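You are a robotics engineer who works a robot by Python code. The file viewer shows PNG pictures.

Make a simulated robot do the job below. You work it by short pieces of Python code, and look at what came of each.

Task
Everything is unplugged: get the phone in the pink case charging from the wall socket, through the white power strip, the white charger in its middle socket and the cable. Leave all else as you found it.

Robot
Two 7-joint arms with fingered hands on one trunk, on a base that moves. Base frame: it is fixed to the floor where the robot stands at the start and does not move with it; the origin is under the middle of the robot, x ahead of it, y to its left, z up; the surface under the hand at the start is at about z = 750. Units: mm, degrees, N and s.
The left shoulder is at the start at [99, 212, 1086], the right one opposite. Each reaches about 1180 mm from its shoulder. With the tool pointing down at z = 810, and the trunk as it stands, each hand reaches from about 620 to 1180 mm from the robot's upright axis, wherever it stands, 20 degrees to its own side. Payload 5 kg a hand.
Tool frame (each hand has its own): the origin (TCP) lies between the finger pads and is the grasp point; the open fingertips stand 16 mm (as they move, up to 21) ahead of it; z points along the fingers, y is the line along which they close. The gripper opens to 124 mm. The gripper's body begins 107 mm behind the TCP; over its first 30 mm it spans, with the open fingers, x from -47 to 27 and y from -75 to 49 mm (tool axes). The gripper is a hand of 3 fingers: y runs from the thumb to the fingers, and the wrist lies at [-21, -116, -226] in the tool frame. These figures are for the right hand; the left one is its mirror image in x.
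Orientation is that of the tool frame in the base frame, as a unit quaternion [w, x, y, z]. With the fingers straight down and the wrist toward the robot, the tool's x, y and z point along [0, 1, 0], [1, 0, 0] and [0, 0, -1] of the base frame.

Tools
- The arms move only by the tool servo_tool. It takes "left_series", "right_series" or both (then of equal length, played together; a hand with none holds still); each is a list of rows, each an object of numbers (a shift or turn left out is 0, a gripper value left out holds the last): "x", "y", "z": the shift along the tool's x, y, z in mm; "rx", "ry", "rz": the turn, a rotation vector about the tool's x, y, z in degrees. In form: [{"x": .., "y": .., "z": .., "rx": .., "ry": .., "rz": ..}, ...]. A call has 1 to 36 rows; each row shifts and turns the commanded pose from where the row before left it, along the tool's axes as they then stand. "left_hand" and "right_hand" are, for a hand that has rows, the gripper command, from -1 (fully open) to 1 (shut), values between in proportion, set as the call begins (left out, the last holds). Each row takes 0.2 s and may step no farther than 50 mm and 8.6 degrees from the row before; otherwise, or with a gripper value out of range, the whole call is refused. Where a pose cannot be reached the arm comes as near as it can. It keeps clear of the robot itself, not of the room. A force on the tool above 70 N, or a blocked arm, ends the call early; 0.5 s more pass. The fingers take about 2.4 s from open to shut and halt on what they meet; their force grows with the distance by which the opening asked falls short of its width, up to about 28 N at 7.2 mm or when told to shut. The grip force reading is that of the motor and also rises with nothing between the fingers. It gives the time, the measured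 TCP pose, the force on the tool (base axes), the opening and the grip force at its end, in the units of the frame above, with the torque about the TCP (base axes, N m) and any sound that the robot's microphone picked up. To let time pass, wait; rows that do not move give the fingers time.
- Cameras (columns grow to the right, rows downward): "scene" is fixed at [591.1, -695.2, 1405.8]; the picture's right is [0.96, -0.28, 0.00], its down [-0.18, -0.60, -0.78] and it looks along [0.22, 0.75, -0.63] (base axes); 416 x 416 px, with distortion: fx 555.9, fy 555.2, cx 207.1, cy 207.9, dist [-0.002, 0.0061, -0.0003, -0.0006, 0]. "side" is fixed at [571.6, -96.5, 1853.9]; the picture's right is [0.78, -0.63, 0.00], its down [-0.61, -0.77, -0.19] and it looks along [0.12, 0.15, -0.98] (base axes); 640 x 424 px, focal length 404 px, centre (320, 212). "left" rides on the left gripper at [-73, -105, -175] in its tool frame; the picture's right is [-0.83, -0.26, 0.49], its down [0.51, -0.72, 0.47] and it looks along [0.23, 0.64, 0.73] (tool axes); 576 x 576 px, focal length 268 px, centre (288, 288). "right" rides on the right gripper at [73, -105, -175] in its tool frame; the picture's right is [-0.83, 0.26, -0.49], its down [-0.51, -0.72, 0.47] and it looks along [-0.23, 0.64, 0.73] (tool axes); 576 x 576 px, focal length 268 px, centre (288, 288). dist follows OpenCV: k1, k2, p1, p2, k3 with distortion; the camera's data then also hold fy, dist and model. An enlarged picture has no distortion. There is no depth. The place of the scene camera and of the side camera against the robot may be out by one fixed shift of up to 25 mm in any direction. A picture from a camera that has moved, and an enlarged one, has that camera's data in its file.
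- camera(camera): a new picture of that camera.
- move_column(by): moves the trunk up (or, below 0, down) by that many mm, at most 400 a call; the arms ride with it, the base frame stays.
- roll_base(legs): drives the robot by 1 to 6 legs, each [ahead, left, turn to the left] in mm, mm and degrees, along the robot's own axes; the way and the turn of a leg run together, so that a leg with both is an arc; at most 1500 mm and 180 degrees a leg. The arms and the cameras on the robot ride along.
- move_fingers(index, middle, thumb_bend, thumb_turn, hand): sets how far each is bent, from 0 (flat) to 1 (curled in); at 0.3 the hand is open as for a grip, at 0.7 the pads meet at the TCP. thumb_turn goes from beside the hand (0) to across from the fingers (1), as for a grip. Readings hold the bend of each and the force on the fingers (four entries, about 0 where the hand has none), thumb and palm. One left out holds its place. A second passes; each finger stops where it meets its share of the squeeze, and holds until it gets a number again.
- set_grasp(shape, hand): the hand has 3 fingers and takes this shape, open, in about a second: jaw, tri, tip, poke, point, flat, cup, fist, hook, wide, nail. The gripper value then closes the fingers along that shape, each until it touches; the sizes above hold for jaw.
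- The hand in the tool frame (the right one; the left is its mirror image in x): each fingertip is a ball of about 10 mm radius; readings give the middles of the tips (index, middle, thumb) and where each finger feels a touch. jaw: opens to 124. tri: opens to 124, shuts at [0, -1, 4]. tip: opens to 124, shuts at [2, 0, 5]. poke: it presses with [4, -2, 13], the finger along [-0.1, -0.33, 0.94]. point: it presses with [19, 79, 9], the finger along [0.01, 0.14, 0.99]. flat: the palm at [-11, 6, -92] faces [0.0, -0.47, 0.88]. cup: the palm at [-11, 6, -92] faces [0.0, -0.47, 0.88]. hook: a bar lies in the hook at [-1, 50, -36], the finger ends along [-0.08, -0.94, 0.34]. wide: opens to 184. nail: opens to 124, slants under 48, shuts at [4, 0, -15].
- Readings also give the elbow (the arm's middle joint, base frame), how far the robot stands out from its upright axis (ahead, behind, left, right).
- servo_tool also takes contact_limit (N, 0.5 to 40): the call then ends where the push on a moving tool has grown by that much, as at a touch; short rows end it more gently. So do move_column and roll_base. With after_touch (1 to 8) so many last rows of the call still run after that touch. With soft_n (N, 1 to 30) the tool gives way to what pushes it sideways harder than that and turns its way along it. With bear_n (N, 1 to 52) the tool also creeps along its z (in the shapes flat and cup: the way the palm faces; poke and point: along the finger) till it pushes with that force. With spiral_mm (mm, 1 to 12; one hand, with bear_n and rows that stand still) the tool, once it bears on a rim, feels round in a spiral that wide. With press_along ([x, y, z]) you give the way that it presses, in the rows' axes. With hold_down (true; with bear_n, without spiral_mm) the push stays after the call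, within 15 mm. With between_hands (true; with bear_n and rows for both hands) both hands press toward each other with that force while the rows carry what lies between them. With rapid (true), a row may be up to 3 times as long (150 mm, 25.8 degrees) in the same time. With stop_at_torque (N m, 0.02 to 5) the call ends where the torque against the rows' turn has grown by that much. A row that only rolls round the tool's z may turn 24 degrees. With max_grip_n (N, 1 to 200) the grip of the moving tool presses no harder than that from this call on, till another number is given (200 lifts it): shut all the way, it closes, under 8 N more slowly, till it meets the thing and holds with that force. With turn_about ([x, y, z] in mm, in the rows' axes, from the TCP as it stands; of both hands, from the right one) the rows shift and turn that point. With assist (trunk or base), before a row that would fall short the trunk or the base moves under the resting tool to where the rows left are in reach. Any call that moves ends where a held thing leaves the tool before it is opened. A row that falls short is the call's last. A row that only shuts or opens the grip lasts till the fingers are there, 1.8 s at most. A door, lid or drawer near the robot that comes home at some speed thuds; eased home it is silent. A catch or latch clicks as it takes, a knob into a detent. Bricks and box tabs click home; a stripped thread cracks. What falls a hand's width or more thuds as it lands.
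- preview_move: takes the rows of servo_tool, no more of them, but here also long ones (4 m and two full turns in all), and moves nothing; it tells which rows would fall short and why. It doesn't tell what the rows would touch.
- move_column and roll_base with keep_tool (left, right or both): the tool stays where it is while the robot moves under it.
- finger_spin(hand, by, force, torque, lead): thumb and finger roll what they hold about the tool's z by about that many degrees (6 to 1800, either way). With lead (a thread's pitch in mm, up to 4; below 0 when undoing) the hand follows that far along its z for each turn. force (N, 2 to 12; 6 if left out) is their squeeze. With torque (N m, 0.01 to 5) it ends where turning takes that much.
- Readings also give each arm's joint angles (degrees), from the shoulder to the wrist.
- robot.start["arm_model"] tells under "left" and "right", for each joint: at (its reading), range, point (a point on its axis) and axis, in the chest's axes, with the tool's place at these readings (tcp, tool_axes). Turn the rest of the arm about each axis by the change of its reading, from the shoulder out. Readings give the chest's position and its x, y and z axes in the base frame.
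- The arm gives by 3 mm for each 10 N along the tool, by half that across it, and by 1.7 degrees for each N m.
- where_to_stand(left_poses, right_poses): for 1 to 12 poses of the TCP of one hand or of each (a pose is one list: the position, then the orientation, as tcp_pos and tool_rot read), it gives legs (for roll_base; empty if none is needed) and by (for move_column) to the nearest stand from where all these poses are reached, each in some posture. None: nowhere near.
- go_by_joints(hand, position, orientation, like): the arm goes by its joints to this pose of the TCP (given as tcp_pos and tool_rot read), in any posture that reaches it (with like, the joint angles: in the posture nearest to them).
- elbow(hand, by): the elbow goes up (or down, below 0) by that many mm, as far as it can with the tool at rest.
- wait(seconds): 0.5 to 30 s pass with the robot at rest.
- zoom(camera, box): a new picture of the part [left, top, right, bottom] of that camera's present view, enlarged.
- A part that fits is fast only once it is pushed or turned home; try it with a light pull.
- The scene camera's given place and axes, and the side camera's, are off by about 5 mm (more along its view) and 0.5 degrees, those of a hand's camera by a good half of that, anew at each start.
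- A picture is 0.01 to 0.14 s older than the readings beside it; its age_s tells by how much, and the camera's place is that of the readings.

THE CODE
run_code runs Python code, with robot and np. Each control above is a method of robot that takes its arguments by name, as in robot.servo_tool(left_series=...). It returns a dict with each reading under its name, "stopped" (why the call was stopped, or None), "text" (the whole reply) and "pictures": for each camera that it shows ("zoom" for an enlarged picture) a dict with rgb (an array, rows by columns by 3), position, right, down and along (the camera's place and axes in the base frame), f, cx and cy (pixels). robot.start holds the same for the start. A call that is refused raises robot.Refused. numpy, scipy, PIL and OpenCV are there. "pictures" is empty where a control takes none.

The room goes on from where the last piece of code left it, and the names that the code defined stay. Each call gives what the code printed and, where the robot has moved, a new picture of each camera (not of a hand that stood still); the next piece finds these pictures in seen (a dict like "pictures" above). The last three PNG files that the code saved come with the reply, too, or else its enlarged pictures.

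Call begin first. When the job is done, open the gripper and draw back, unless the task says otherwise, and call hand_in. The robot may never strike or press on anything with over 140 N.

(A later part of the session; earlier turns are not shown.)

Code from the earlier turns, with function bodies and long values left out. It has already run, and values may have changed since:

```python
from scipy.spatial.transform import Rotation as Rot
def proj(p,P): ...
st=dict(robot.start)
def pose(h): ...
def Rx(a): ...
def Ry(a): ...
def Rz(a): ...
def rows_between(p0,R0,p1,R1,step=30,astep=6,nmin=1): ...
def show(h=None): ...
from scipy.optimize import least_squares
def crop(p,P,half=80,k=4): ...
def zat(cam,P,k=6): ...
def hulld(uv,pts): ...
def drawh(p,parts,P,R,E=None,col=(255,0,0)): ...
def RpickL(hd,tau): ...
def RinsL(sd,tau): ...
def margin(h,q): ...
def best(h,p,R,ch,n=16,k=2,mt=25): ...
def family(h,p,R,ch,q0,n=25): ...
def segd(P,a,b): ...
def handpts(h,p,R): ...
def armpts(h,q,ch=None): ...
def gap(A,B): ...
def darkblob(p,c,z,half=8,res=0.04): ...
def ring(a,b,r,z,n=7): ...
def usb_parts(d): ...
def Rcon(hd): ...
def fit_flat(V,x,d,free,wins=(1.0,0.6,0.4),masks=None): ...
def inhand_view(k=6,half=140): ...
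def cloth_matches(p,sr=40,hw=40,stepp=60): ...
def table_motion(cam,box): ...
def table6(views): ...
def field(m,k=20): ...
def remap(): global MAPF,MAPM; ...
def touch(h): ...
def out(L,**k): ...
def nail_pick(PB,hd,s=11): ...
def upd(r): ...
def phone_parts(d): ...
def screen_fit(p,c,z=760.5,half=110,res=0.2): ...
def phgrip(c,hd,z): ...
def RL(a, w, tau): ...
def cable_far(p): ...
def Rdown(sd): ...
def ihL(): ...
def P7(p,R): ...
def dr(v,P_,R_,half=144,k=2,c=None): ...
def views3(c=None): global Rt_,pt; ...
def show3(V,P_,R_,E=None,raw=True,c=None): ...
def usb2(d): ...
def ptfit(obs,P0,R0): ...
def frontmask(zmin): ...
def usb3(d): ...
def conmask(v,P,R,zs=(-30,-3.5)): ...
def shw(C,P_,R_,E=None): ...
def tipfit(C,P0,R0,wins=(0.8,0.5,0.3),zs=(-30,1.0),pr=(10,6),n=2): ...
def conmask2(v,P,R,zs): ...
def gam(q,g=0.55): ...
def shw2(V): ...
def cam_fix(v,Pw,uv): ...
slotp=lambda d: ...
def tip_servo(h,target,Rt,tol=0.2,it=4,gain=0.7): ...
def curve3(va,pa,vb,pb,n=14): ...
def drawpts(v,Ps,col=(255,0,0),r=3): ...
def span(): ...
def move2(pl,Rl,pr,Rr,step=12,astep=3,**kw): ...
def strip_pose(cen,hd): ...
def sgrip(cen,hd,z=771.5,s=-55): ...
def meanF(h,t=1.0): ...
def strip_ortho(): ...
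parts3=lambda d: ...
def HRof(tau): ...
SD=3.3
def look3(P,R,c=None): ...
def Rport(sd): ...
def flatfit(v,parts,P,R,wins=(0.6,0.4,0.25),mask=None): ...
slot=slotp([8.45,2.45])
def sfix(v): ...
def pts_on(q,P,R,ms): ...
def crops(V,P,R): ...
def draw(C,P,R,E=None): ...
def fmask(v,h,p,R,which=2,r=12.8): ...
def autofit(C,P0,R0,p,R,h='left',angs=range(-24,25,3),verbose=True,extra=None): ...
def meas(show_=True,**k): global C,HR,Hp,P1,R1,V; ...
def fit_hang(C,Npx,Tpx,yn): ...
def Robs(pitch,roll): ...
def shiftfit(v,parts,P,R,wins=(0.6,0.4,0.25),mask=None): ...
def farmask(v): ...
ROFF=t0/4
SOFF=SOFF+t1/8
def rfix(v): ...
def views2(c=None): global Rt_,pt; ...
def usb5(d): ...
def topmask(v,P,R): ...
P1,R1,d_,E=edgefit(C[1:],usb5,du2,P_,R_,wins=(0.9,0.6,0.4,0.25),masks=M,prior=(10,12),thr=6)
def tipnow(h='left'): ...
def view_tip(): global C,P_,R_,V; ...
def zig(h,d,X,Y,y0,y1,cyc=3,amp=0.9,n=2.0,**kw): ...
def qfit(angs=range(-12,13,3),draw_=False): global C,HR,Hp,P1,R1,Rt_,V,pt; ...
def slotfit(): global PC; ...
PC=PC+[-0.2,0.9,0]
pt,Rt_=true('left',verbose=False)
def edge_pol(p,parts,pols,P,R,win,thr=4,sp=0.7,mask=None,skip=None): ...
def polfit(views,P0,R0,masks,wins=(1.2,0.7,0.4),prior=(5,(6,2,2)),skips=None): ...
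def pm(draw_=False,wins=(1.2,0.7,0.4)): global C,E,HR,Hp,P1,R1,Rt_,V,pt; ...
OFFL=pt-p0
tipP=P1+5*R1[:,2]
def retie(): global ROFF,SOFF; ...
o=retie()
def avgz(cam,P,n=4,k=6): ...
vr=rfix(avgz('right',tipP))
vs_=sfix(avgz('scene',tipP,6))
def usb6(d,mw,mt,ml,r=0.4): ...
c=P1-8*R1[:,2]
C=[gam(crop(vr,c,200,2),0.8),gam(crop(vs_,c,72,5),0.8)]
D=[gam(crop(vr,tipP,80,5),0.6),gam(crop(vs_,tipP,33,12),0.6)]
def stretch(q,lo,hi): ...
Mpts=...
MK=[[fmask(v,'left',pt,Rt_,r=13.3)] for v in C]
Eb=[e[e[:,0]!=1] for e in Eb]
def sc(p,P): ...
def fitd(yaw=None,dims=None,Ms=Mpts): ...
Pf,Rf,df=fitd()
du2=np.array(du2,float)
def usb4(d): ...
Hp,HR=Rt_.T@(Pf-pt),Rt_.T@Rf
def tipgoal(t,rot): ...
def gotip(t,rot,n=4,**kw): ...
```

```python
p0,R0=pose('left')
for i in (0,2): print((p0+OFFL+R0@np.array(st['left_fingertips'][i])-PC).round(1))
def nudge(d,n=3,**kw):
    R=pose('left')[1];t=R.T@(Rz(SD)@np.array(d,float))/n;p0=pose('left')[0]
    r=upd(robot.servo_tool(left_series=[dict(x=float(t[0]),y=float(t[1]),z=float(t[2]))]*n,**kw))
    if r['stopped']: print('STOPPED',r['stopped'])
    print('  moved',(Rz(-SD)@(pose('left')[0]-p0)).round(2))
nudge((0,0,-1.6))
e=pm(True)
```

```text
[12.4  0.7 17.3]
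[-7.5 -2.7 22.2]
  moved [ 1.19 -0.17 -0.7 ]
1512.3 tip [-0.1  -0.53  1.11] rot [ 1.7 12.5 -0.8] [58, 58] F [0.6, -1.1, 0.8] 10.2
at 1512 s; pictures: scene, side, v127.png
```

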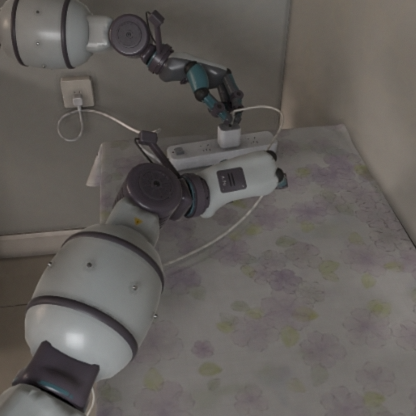

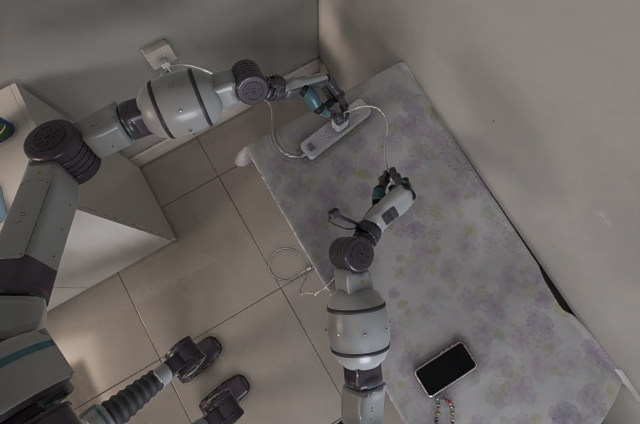

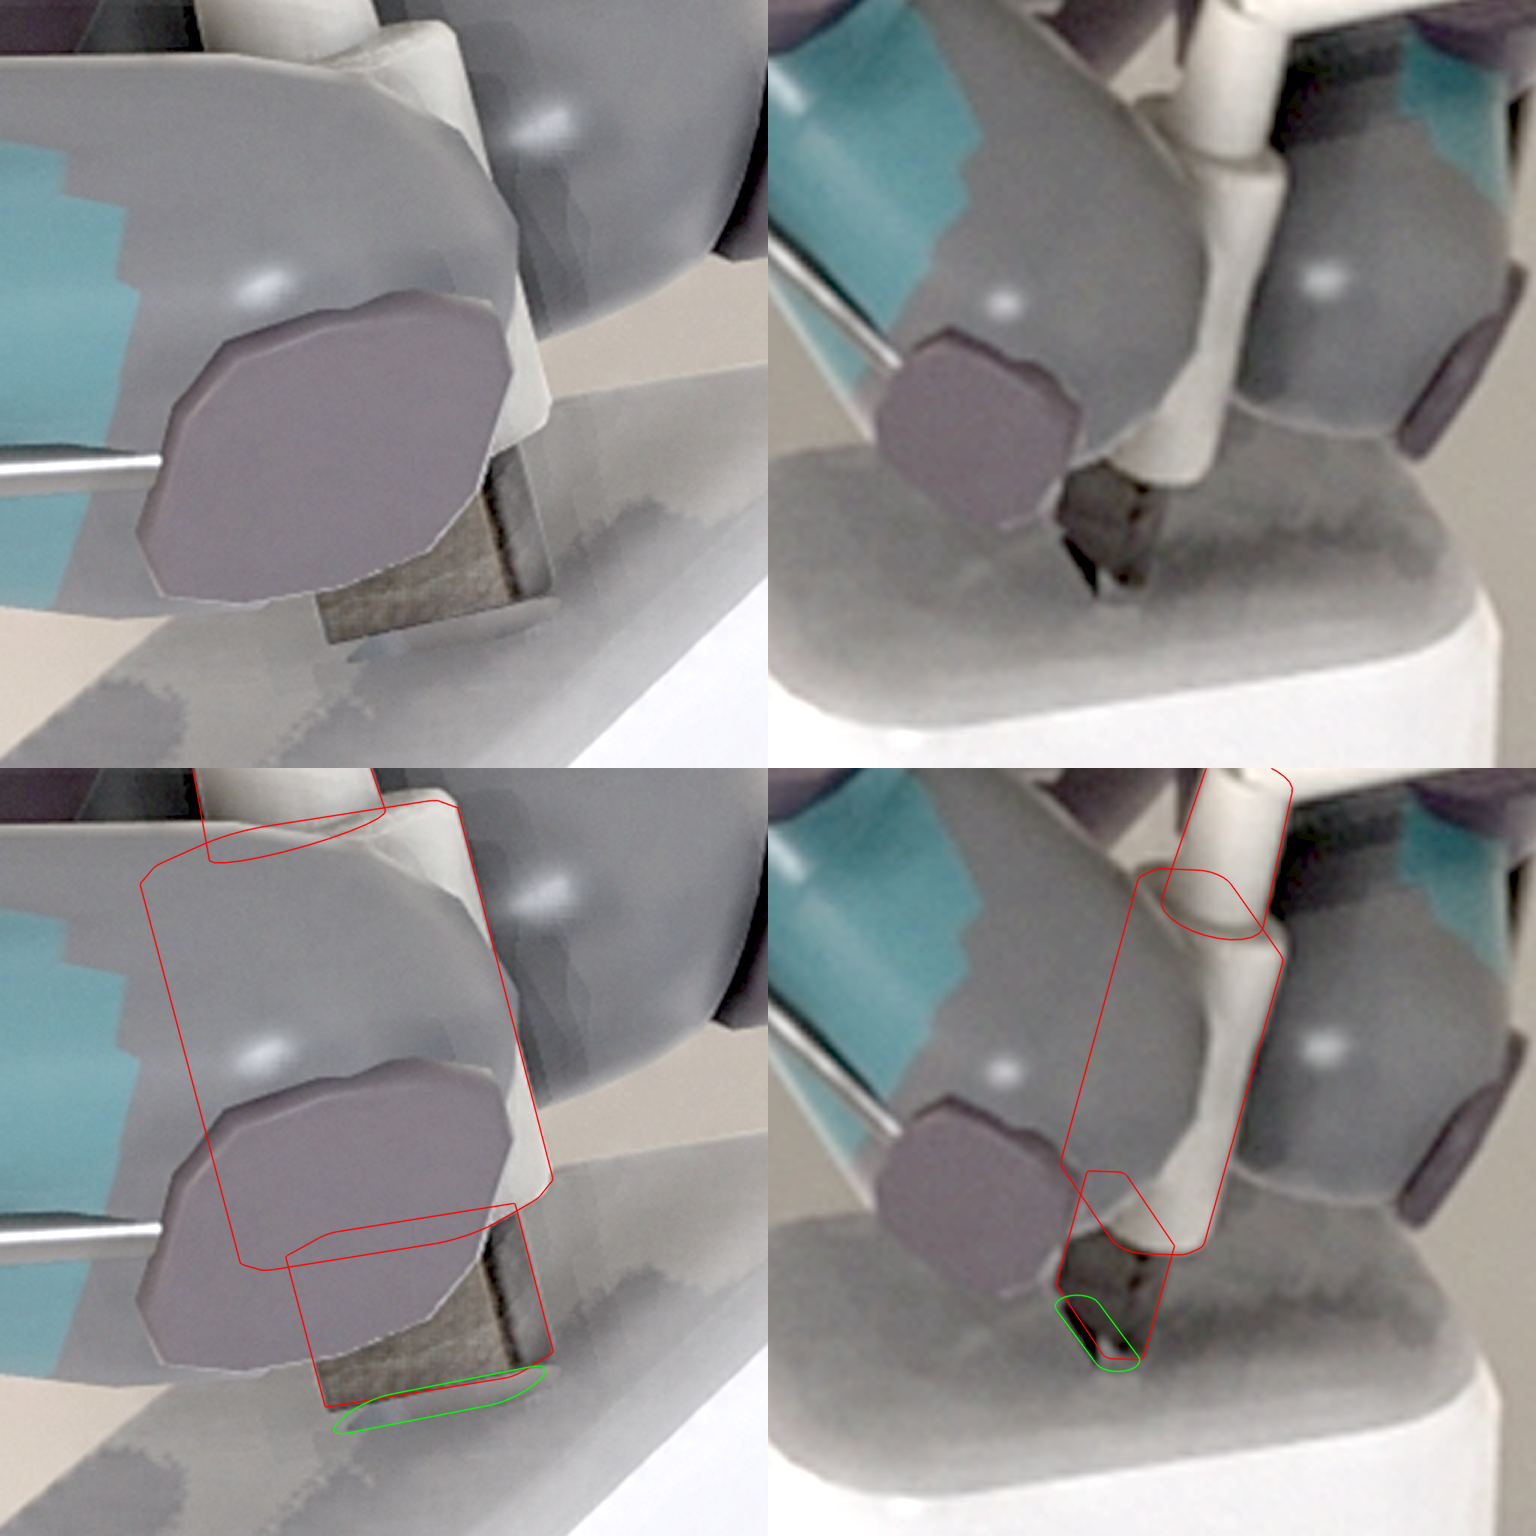

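```python
print(meanF('left',0.5));print(touch('left'));show('left');print([l for l in st['text'].split('\n') if l.startswith('left')])
c=PC+[0,10,5]
out([gam(zat('right',c,k=4),0.7),gam(zat('scene',c,k=5),0.7),gam(zat('left',c,k=3),0.7),gam(zat('side',c,k=6),0.7)],ncol=2)
```

```text
[-0.34 -0.08  0.08]
['left_touch: [[-10.8, 6.6, 3.6], -, [-10.1, 0.8, 4.0]]']
left p [913.7 219.7 835. ] z [ 0.16 -0.83 -0.53] y [ 0.94  0.29 -0.18] F [-0.3, 0.4, -0.2] M [0.03, 0.03, 0.02] w 5.9 g 10.0 
   j [87.4, 54.4, -58.4, 77.4, 98.0, -33.6, 44.8] el [332.0, 482.5, 989.9] ff [10.3, 0.0, 0.0, 0.0, 10.6, 0.0]
['left_tcp_pos: [913.7, 219.7, 835.0]', 'left_tool_rot: [0.339, 0.484, 0.729, -0.347]', 'left_ft_force: [-0.3, 0.4, -0.2]', 'left_mean force: [-0.34, -0.08, 0.08]', 'left_moment: [0.03, 0.03, 0.02]', 'left_width: 5.9', 'left_gripper_force: 10.0', 'left_shape: fingers', 'left_bend: [0.68, 0.95, 0.72, 0.98]', 'left_finger forces: [10.3, 0.0, 0.0, 0.0, 10.6, 0.0]', 'left_fingertips: [[-10.6, 14.1, 4.7], [13.5, -13.9, -59.2], [-10.2, -6.4, 1.8]]', 'left_touch: [[-10.8, 6.6, 3.6], -, [-10.1, 0.8, 4.0]]', 'left_joint angles: [87.4, 54.4, -58.4, 77.4, 98.0, -33.6, 44.8]', 'left_elbow: [332.0, 482.5, 989.9]']
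at 1513 s; pictures: scene, side, v128.png
```

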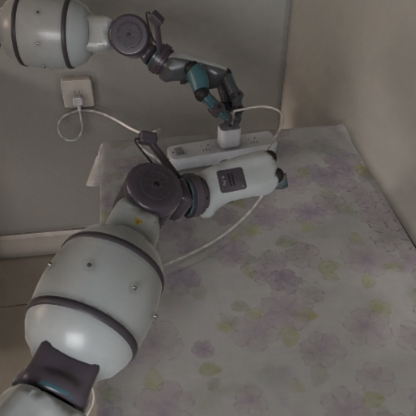

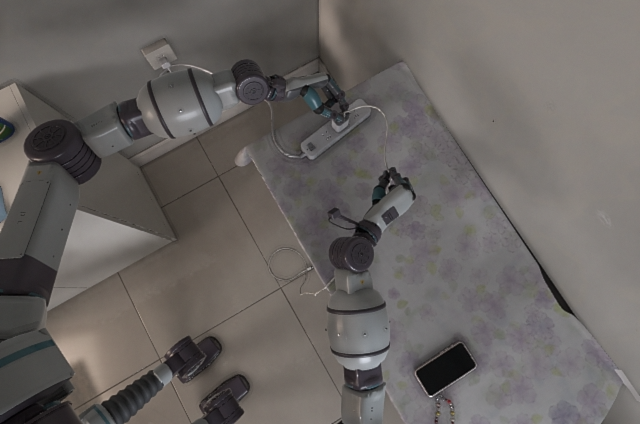

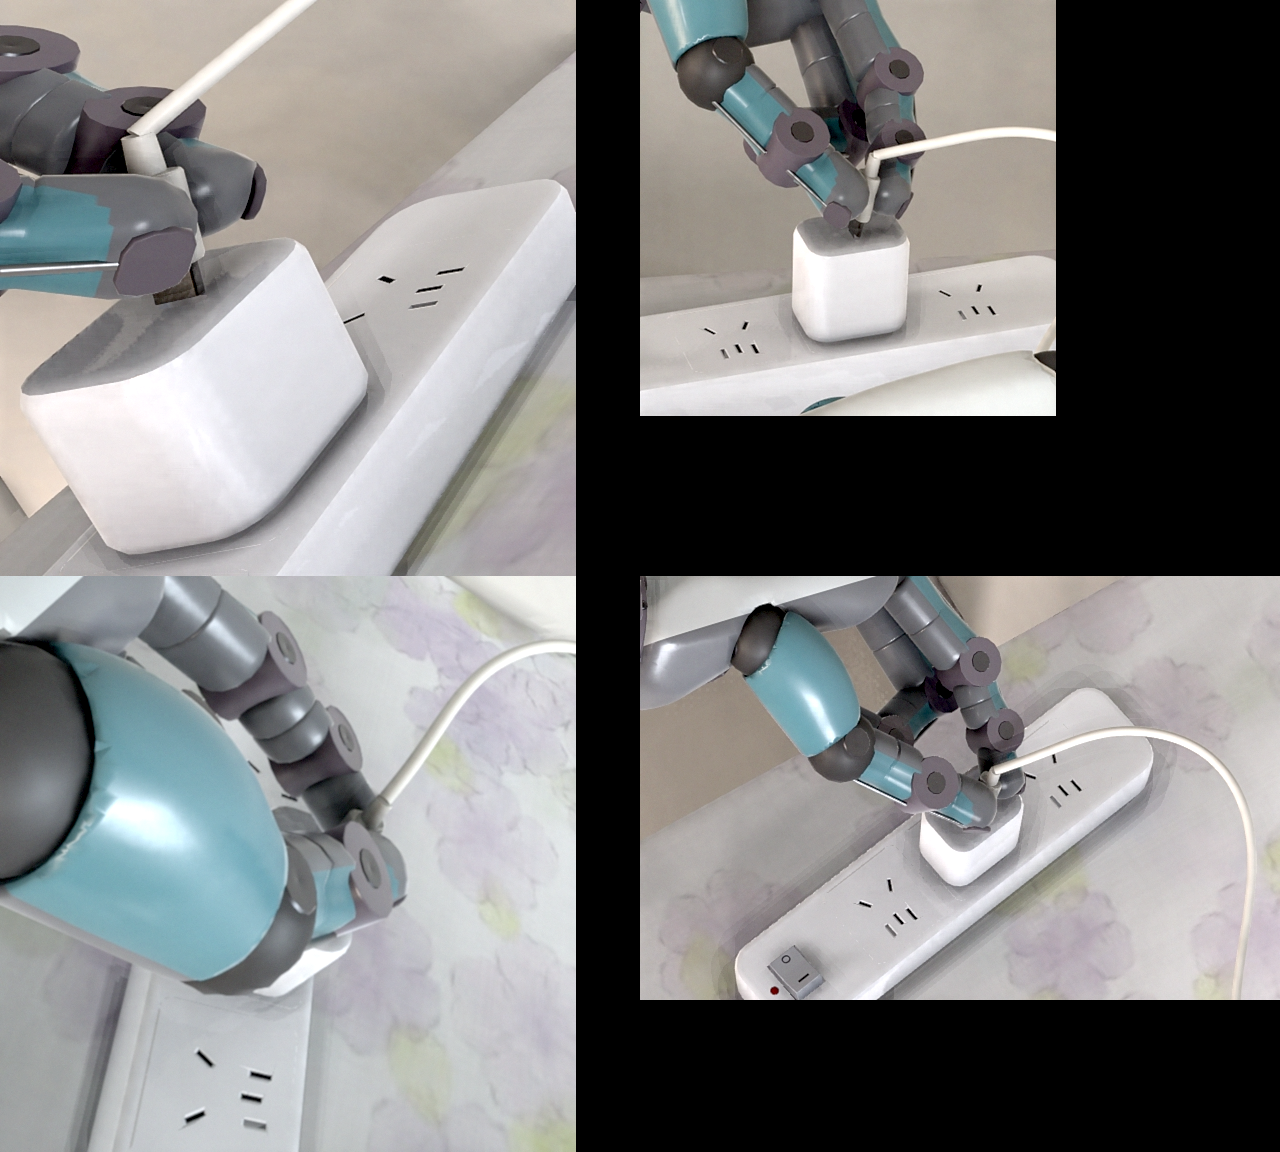

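```python
e=pm()
vr=rfix(avgz('right',PC));vs_=sfix(avgz('scene',PC,4))
D=[stretch(gam(crop(vr,PC,64,6),0.6),70,220),stretch(gam(crop(vs_,PC,32,12),0.6),70,220)]
out(D+[drawh(drawh(q,usb5(du2),P1,R1),slot,PC,Rport(SD),col=(0,255,0)) for q in D],ncol=2)
```

```text
1512.8 tip [ 0.11 -0.21  1.01] rot [ 1.4 12.8 -0.6] [63, 57] F [-0.3, 0.4, -0.2] 10.3
at 1513 s; pictures: v129.png
```

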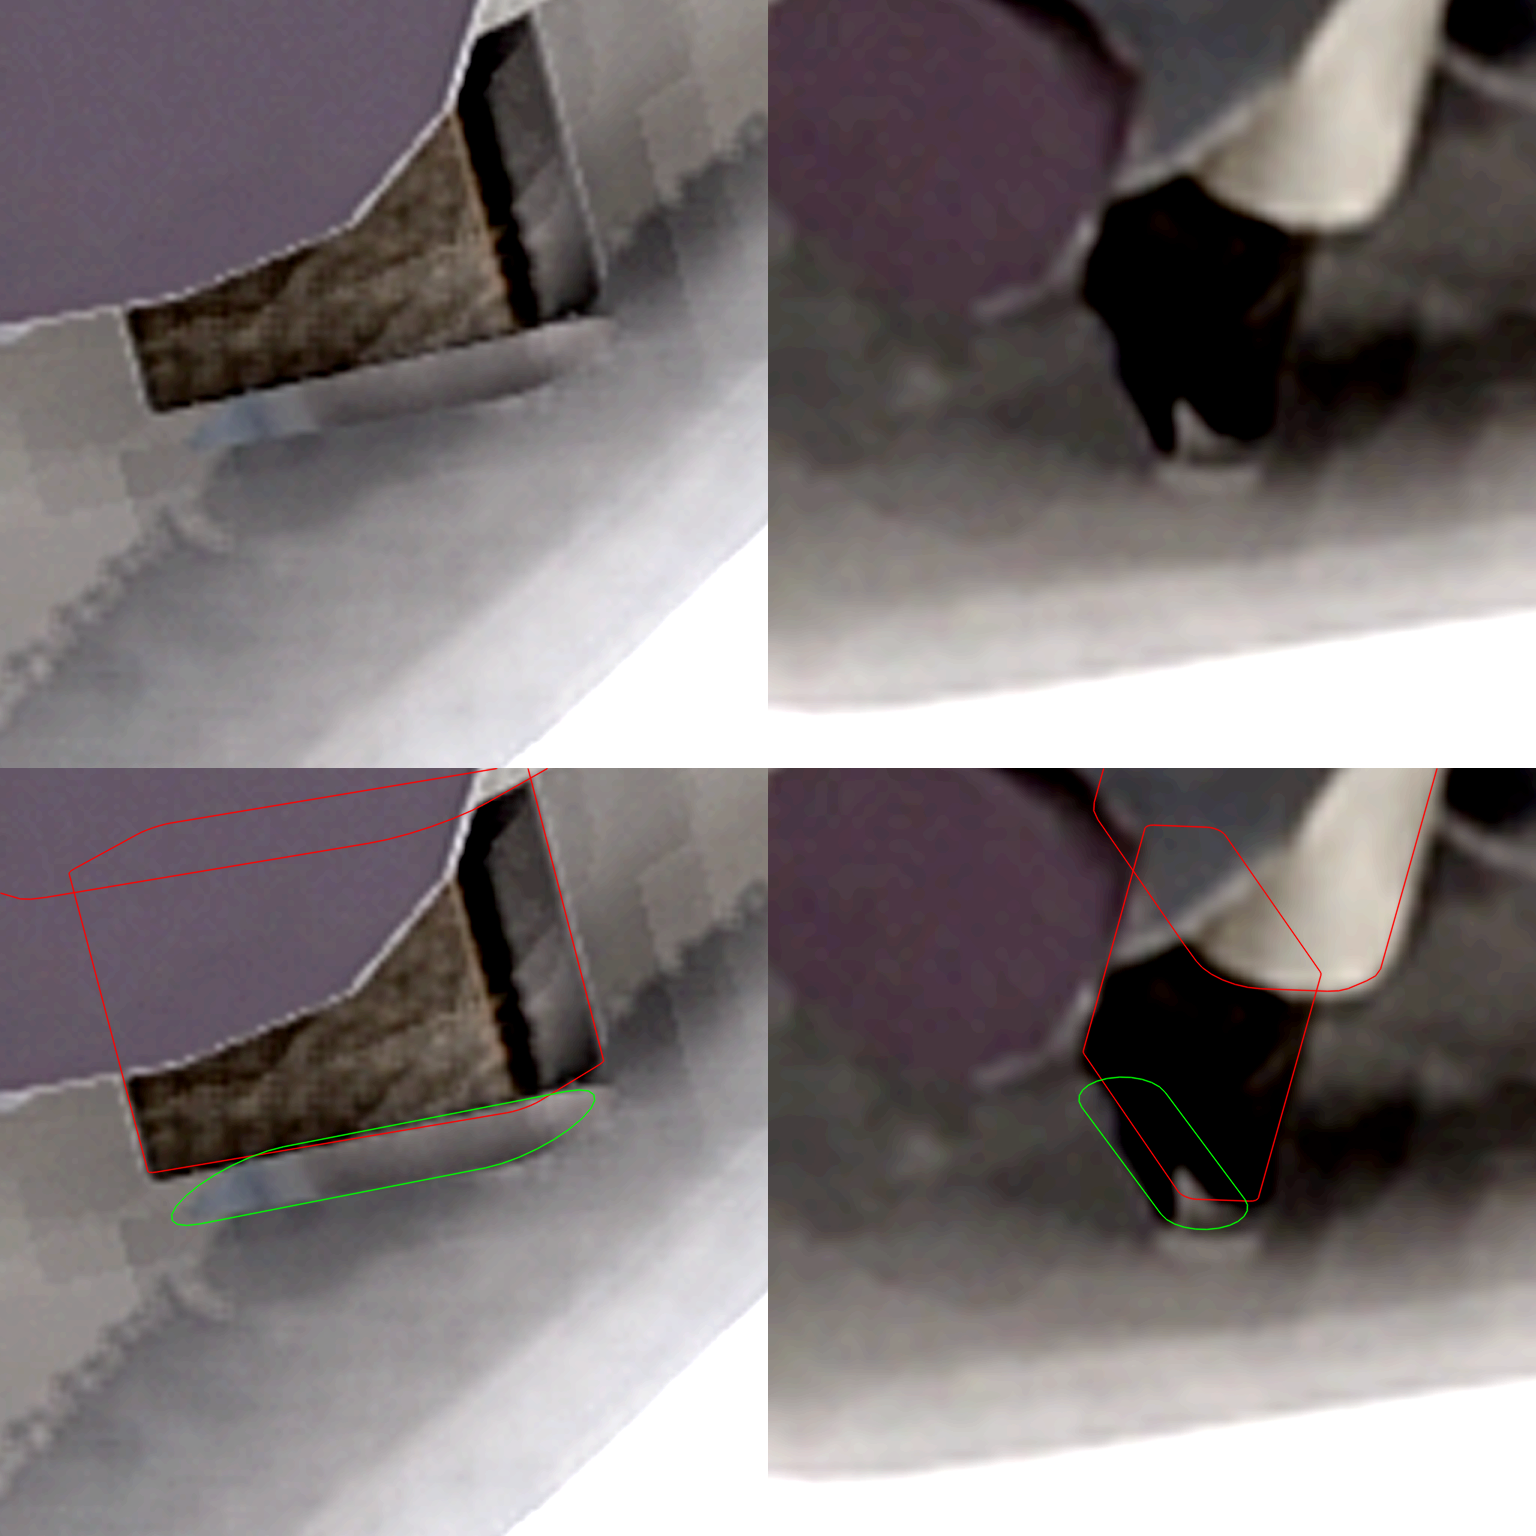

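```python
nudge((-0.5,0,4),n=4)
e=pm();print(meanF('left',0.5))
o=slotfit()
rear=P1-20*R1[:,2]
vl=avgz('left',rear,4);vd=avgz('side',rear,6)
D=[gam(crop(vl,rear,76,5),0.7),gam(crop(vd,rear,32,12),0.7)]
out(D+[drawh(q,usb5(du2),P1,R1) for q in D],ncol=2);print(HR.round(3),Hp)
```

```text
moved [-3.05  0.88  5.  ]
1513.8 tip [-2.6   0.49  5.15] rot [ 0.9 12.7 -0.6] [34, 28] F [-0.4, 0.8, -1.2] 10.4
[-0.04  0.07 -0.02]
PC [918.32 212.66 822.  ] 0.9075698512640997
[[ 0.47 -0.09  0.88]
 [ 0.25  0.97 -0.03]
 [-0.85  0.23  0.48]] [0.46 4.68 8.85]
at 1517 s; pictures: scene, left, side, v130.png
```

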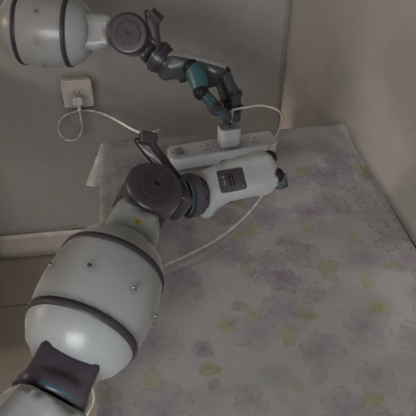

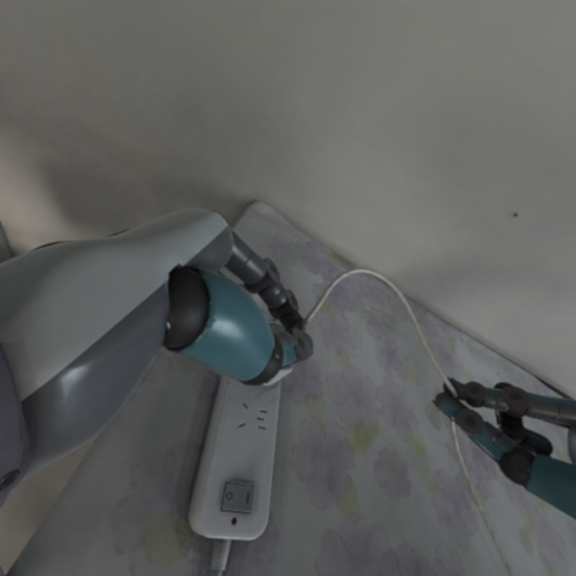

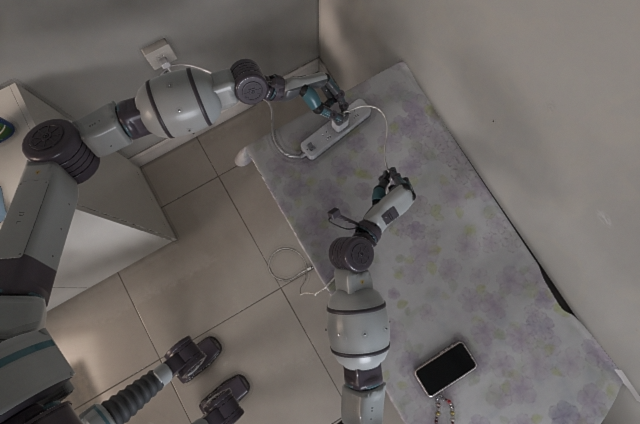

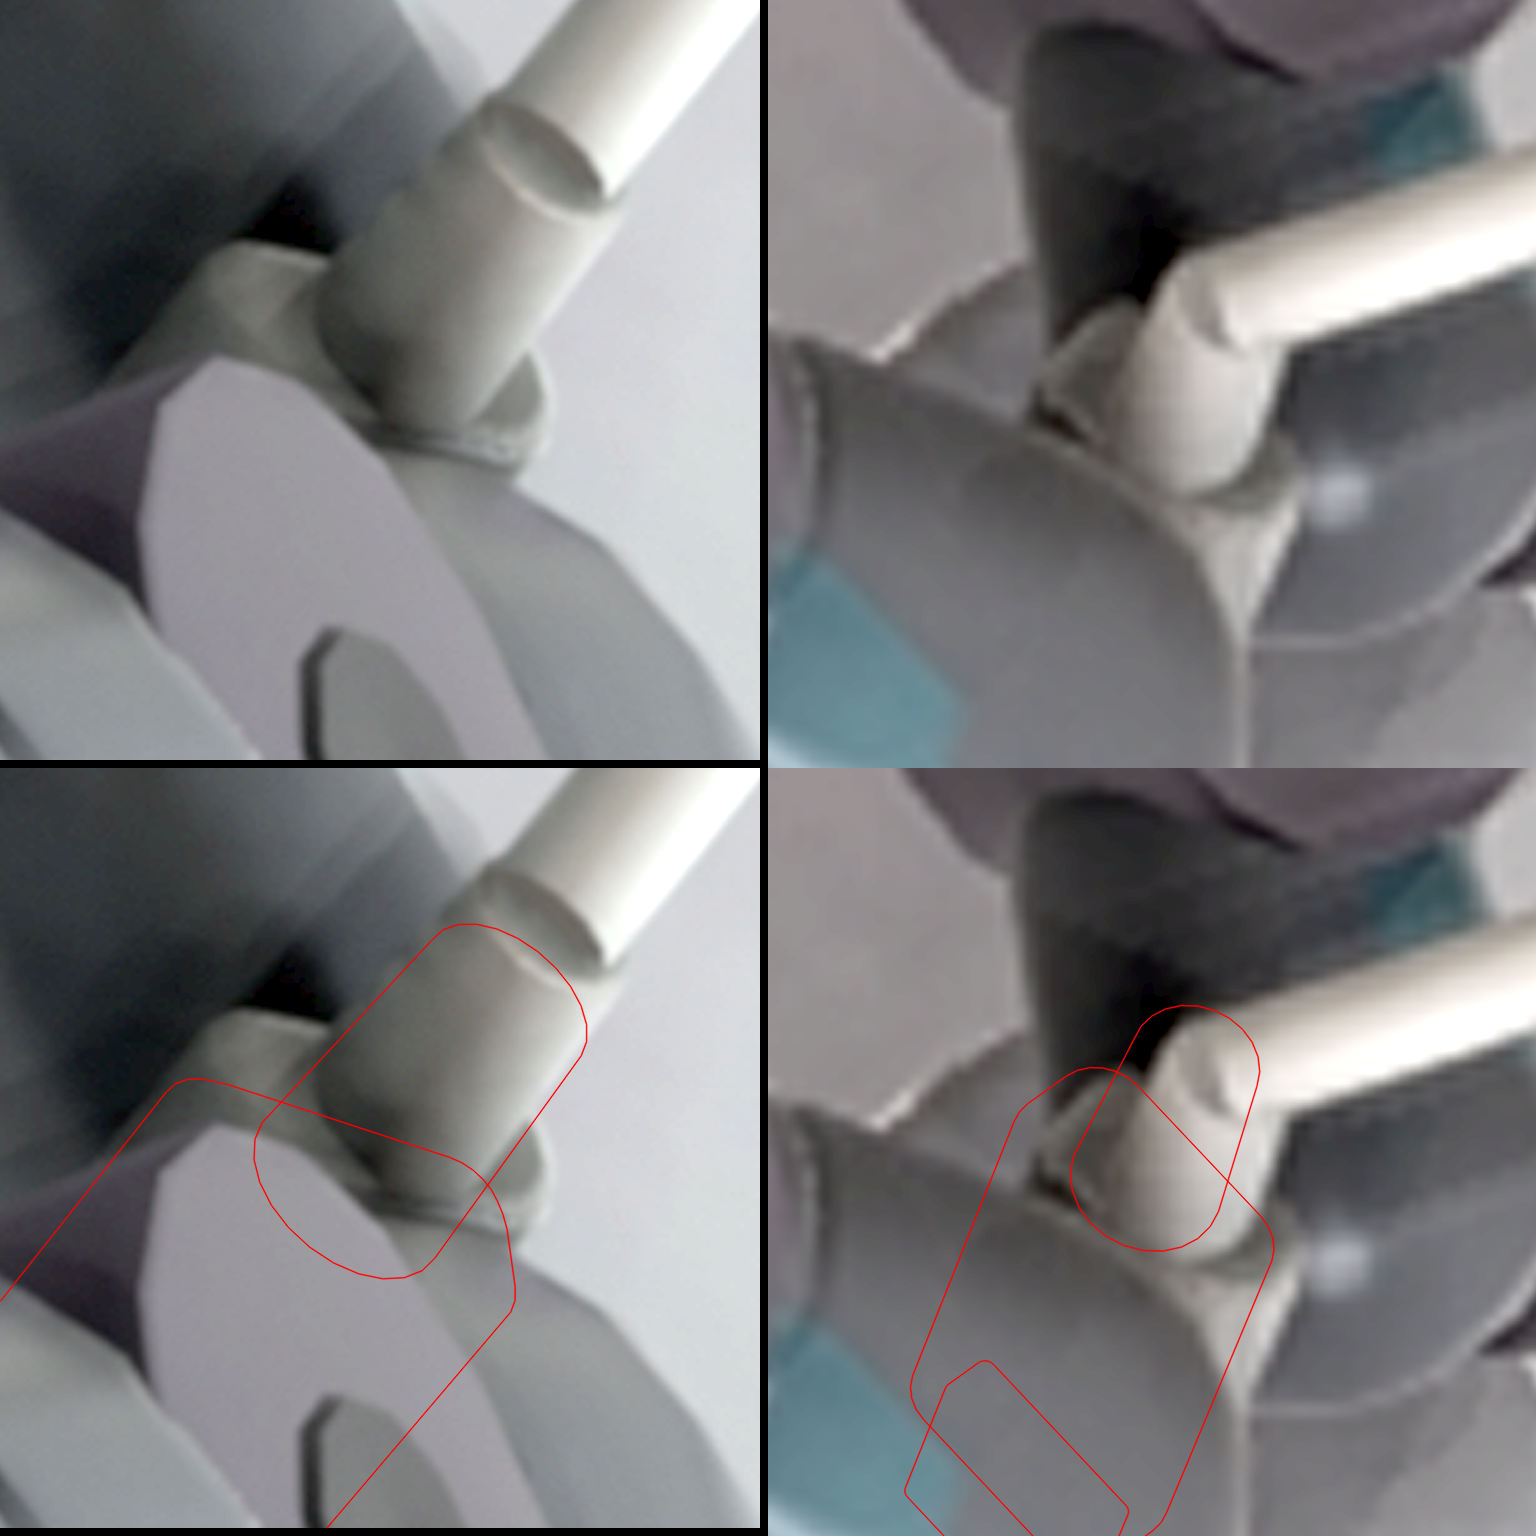

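```python
e=pm(True,wins=(3,2,1.2,0.7,0.4))
Lp=np.array([(125,355),(170,303),(205,262),(243,240),(290,246),(330,254),(537,352),(548,390),(545,440),(522,476)],float)
Lr=np.array([(335,265),(385,205),(440,148),(625,212),(580,282),(535,345)],float)
for u_ in (-3,0,3):
  for w_ in (-4,0,4,8):
    R=Rz(SD)@Ry(12.7)@Rx(u_)@Rz(w_)@Rport(0);parts=usb5(du2);P=P1-18*R1[:,2]+18*R[:,2]
    uv=[proj(D[0],V_@R.T+P) for V_ in parts]
    s=least_squares(lambda x:np.r_[hulld(uv[0]+x,Lp),hulld(uv[2]+x,Lr)],[40,-50.]);print(u_,w_,np.sqrt(np.mean(s.fun**2)).round(1),s.fun.round(0))
```

```text
1515.1 tip [-1.59  0.39  4.47] rot [ 1.8 13.  -0.3] [69, 64] F [-0.7, 0.3, 0.1] 10.3
-3 -4 13.5 [ 15.   7.   1.   4.   8.  12.  -4. -11. -18. -27. -10. -11. -19.  18.  15.   9.]
-3 0 13.9 [ 15.   7.   1.   6.   9.  12.  -8. -11. -21. -24. -11. -13. -20.  18.  16.  10.]
-3 4 14.3 [ 17.   8.   2.   7.   9.   9. -14. -14. -21. -19. -12. -14. -21.  19.  17.  11.]
-3 8 14.9 [ 19.  11.   5.  11.  10.   8. -15. -16. -18. -15. -13. -15. -22.  20.  18.  12.]
0 -4 8.5 [  5.   1.  -2.  -3.   3.   9.   2.  -4. -12. -24.  -9.  -6.  -9.   5.   6.   5.]
0 0 8.5 [  6.   2.  -1.   0.   5.   9.  -1.  -4. -14. -20. -10.  -7. -10.   5.   7.   6.]
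0 4 8.9 [  8.   4.   1.   4.   7.   9.  -4.  -4. -17. -15. -11.  -8. -11.   6.   9.   8.]
0 8 9.2 [ 10.   6.   3.   5.   6.   6.  -7.  -8. -15. -11. -13. -10. -13.   6.   9.   8.]
3 -4 7.6 [ -5.  -5.  -5.  -9.  -3.   5.   9.   3.  -5. -22.  -9.  -2.  -0.  -8.  -2.   1.]
3 0 6.4 [ -3.  -4.  -3.  -6.   0.   6.   5.   3.  -7. -17.  -9.  -2.  -1.  -8.  -1.   2.]
3 4 5.8 [ -1.  -1.  -1.  -3.   2.   5.   3.   3. -10. -13. -11.  -4.  -3.  -7.   0.   4.]
3 8 5.7 [  1.   1.   1.  -0.   3.   5.   1.   1. -12.  -7. -13.  -6.  -5.  -7.   1.   4.]
at 1520 s; pictures: v131.png
```

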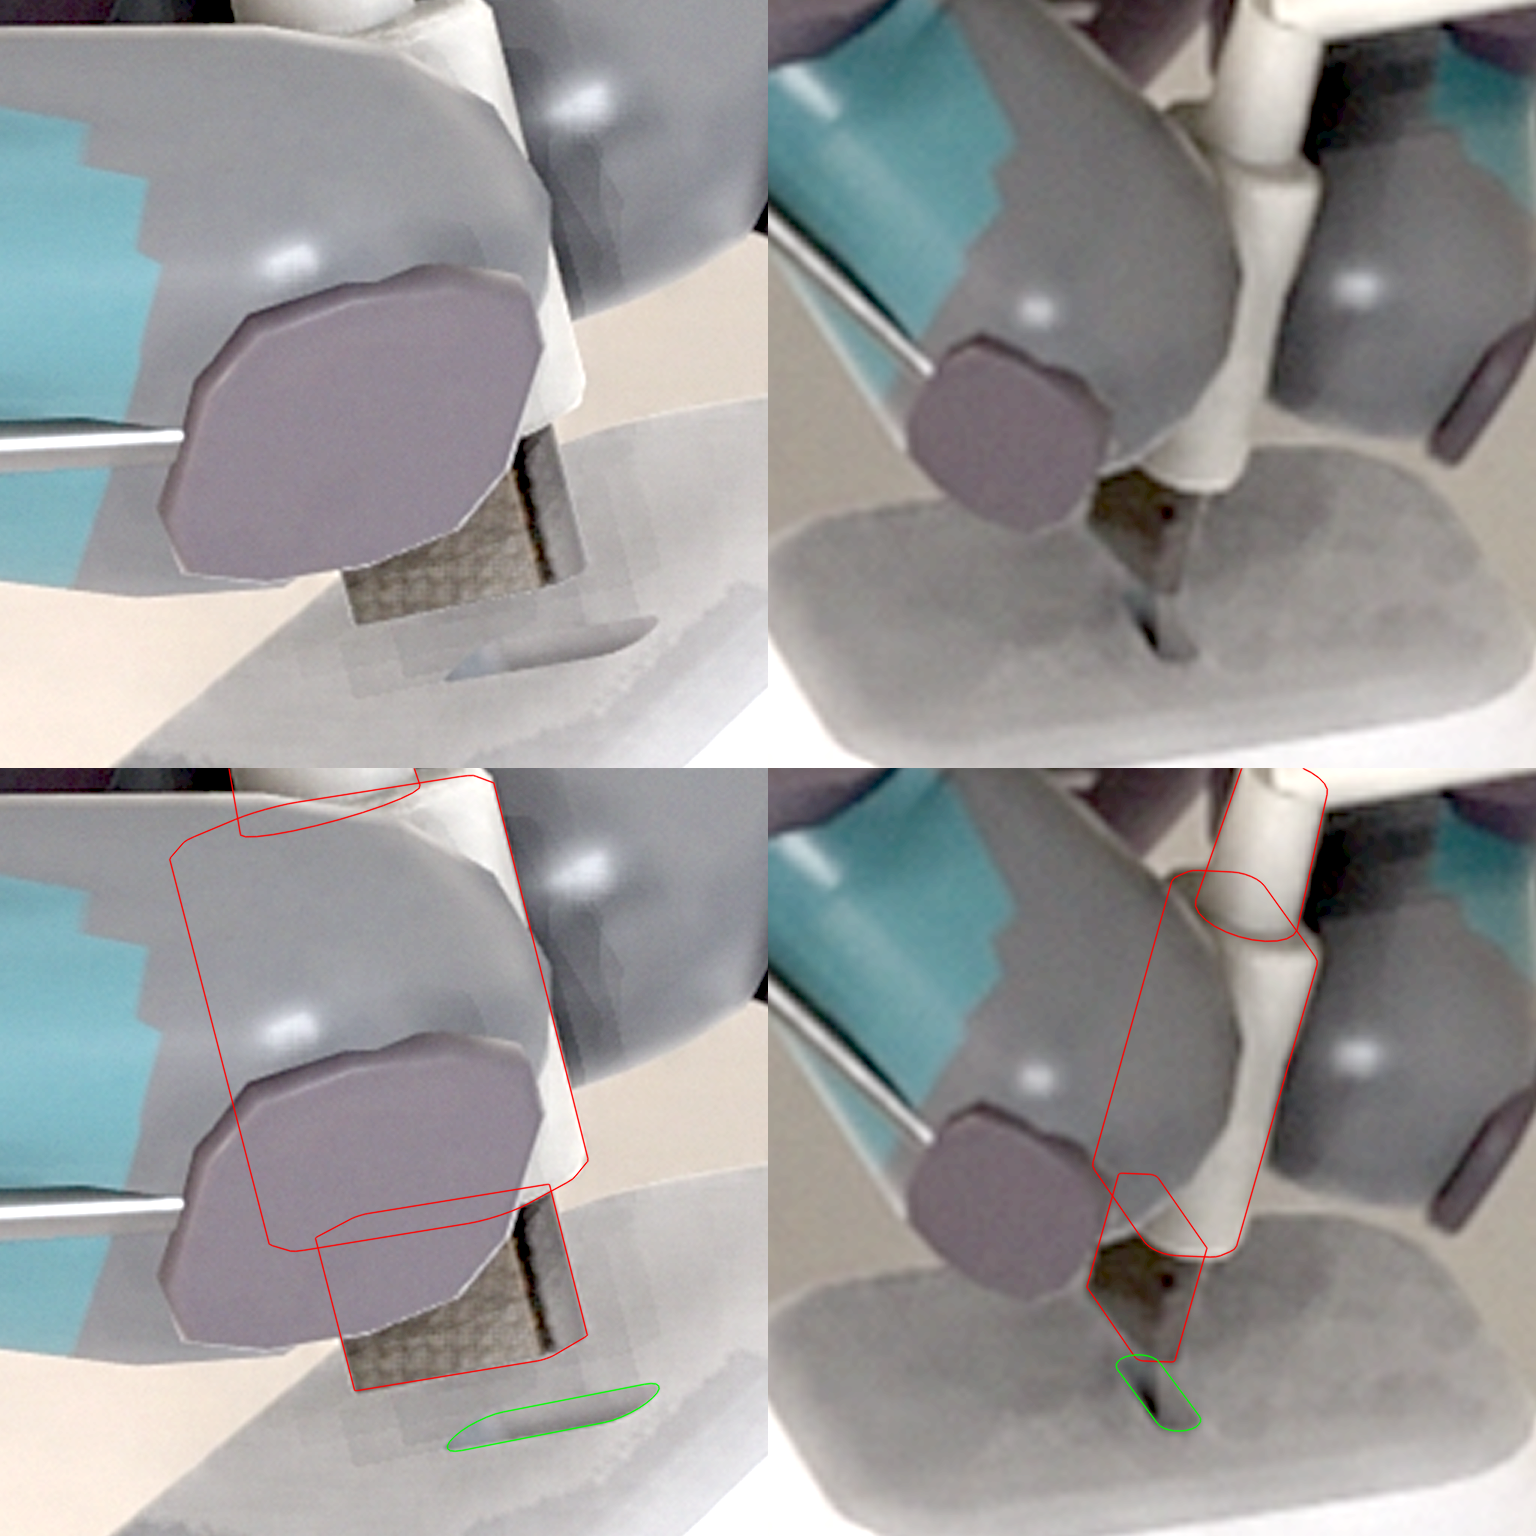

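```python
SETS=[]
def grab():
    tipP=P1+5*R1[:,2];vr=rfix(avgz('right',tipP,3));vs_=sfix(avgz('scene',tipP,5));c=P1-8*R1[:,2]
    s=dict(C=[gam(crop(vr,c,200,2),0.8),gam(crop(vs_,c,72,5),0.8)],D=[gam(crop(vr,tipP,80,5),0.6),gam(crop(vs_,tipP,33,12),0.6)],P=P1.copy(),R=R1.copy(),pt=pt.copy(),Rt=Rt_.copy())
    s['MK']=[[fmask(v,'left',pt,Rt_,r=13.3)] for v in s['C']];SETS.append(s);return s
s0=grab()
def tipgoal(t,rot):
    R=Rz(SD)@Rz(rot[2])@Ry(rot[1])@Rx(rot[0])@Rport(0);P=PC+Rz(SD)@np.array(t,float)-6.95*R[:,2]
    Rt=R@HR.T;return P-Rt@Hp-OFFL,Rt
gotip((-1.5,0,7),(1.8,13,-22),n=20)
show('left');e=pm(wins=(3,2,1.2,0.7,0.4));s1=grab()
out([stretch(q,60,230) for q in s0['D']+s1['D']],ncol=2)
```

```text
pose err [ 0.27 -1.04 -0.73]
left p [913.6 220.5 841.6] z [-0.16 -0.83 -0.53] y [ 0.98 -0.08 -0.18] F [-0.2, 0.5, -0.6] M [0.04, 0.02, 0.03] w 5.9 g 10.7 
   j [91.5, 44.6, -51.7, 56.6, 115.8, -59.2, 9.6] el [394.4, 429.5, 983.1] ff [10.3, 0.0, 0.1, 0.0, 10.4, 0.0]
1529.4 tip [-0.32  2.26  6.33] rot [  4.5  13.2 -21. ] [79, 54] F [-0.2, 0.5, -0.6] 10.3
at 1529 s; pictures: scene, left, side, v132.png
```

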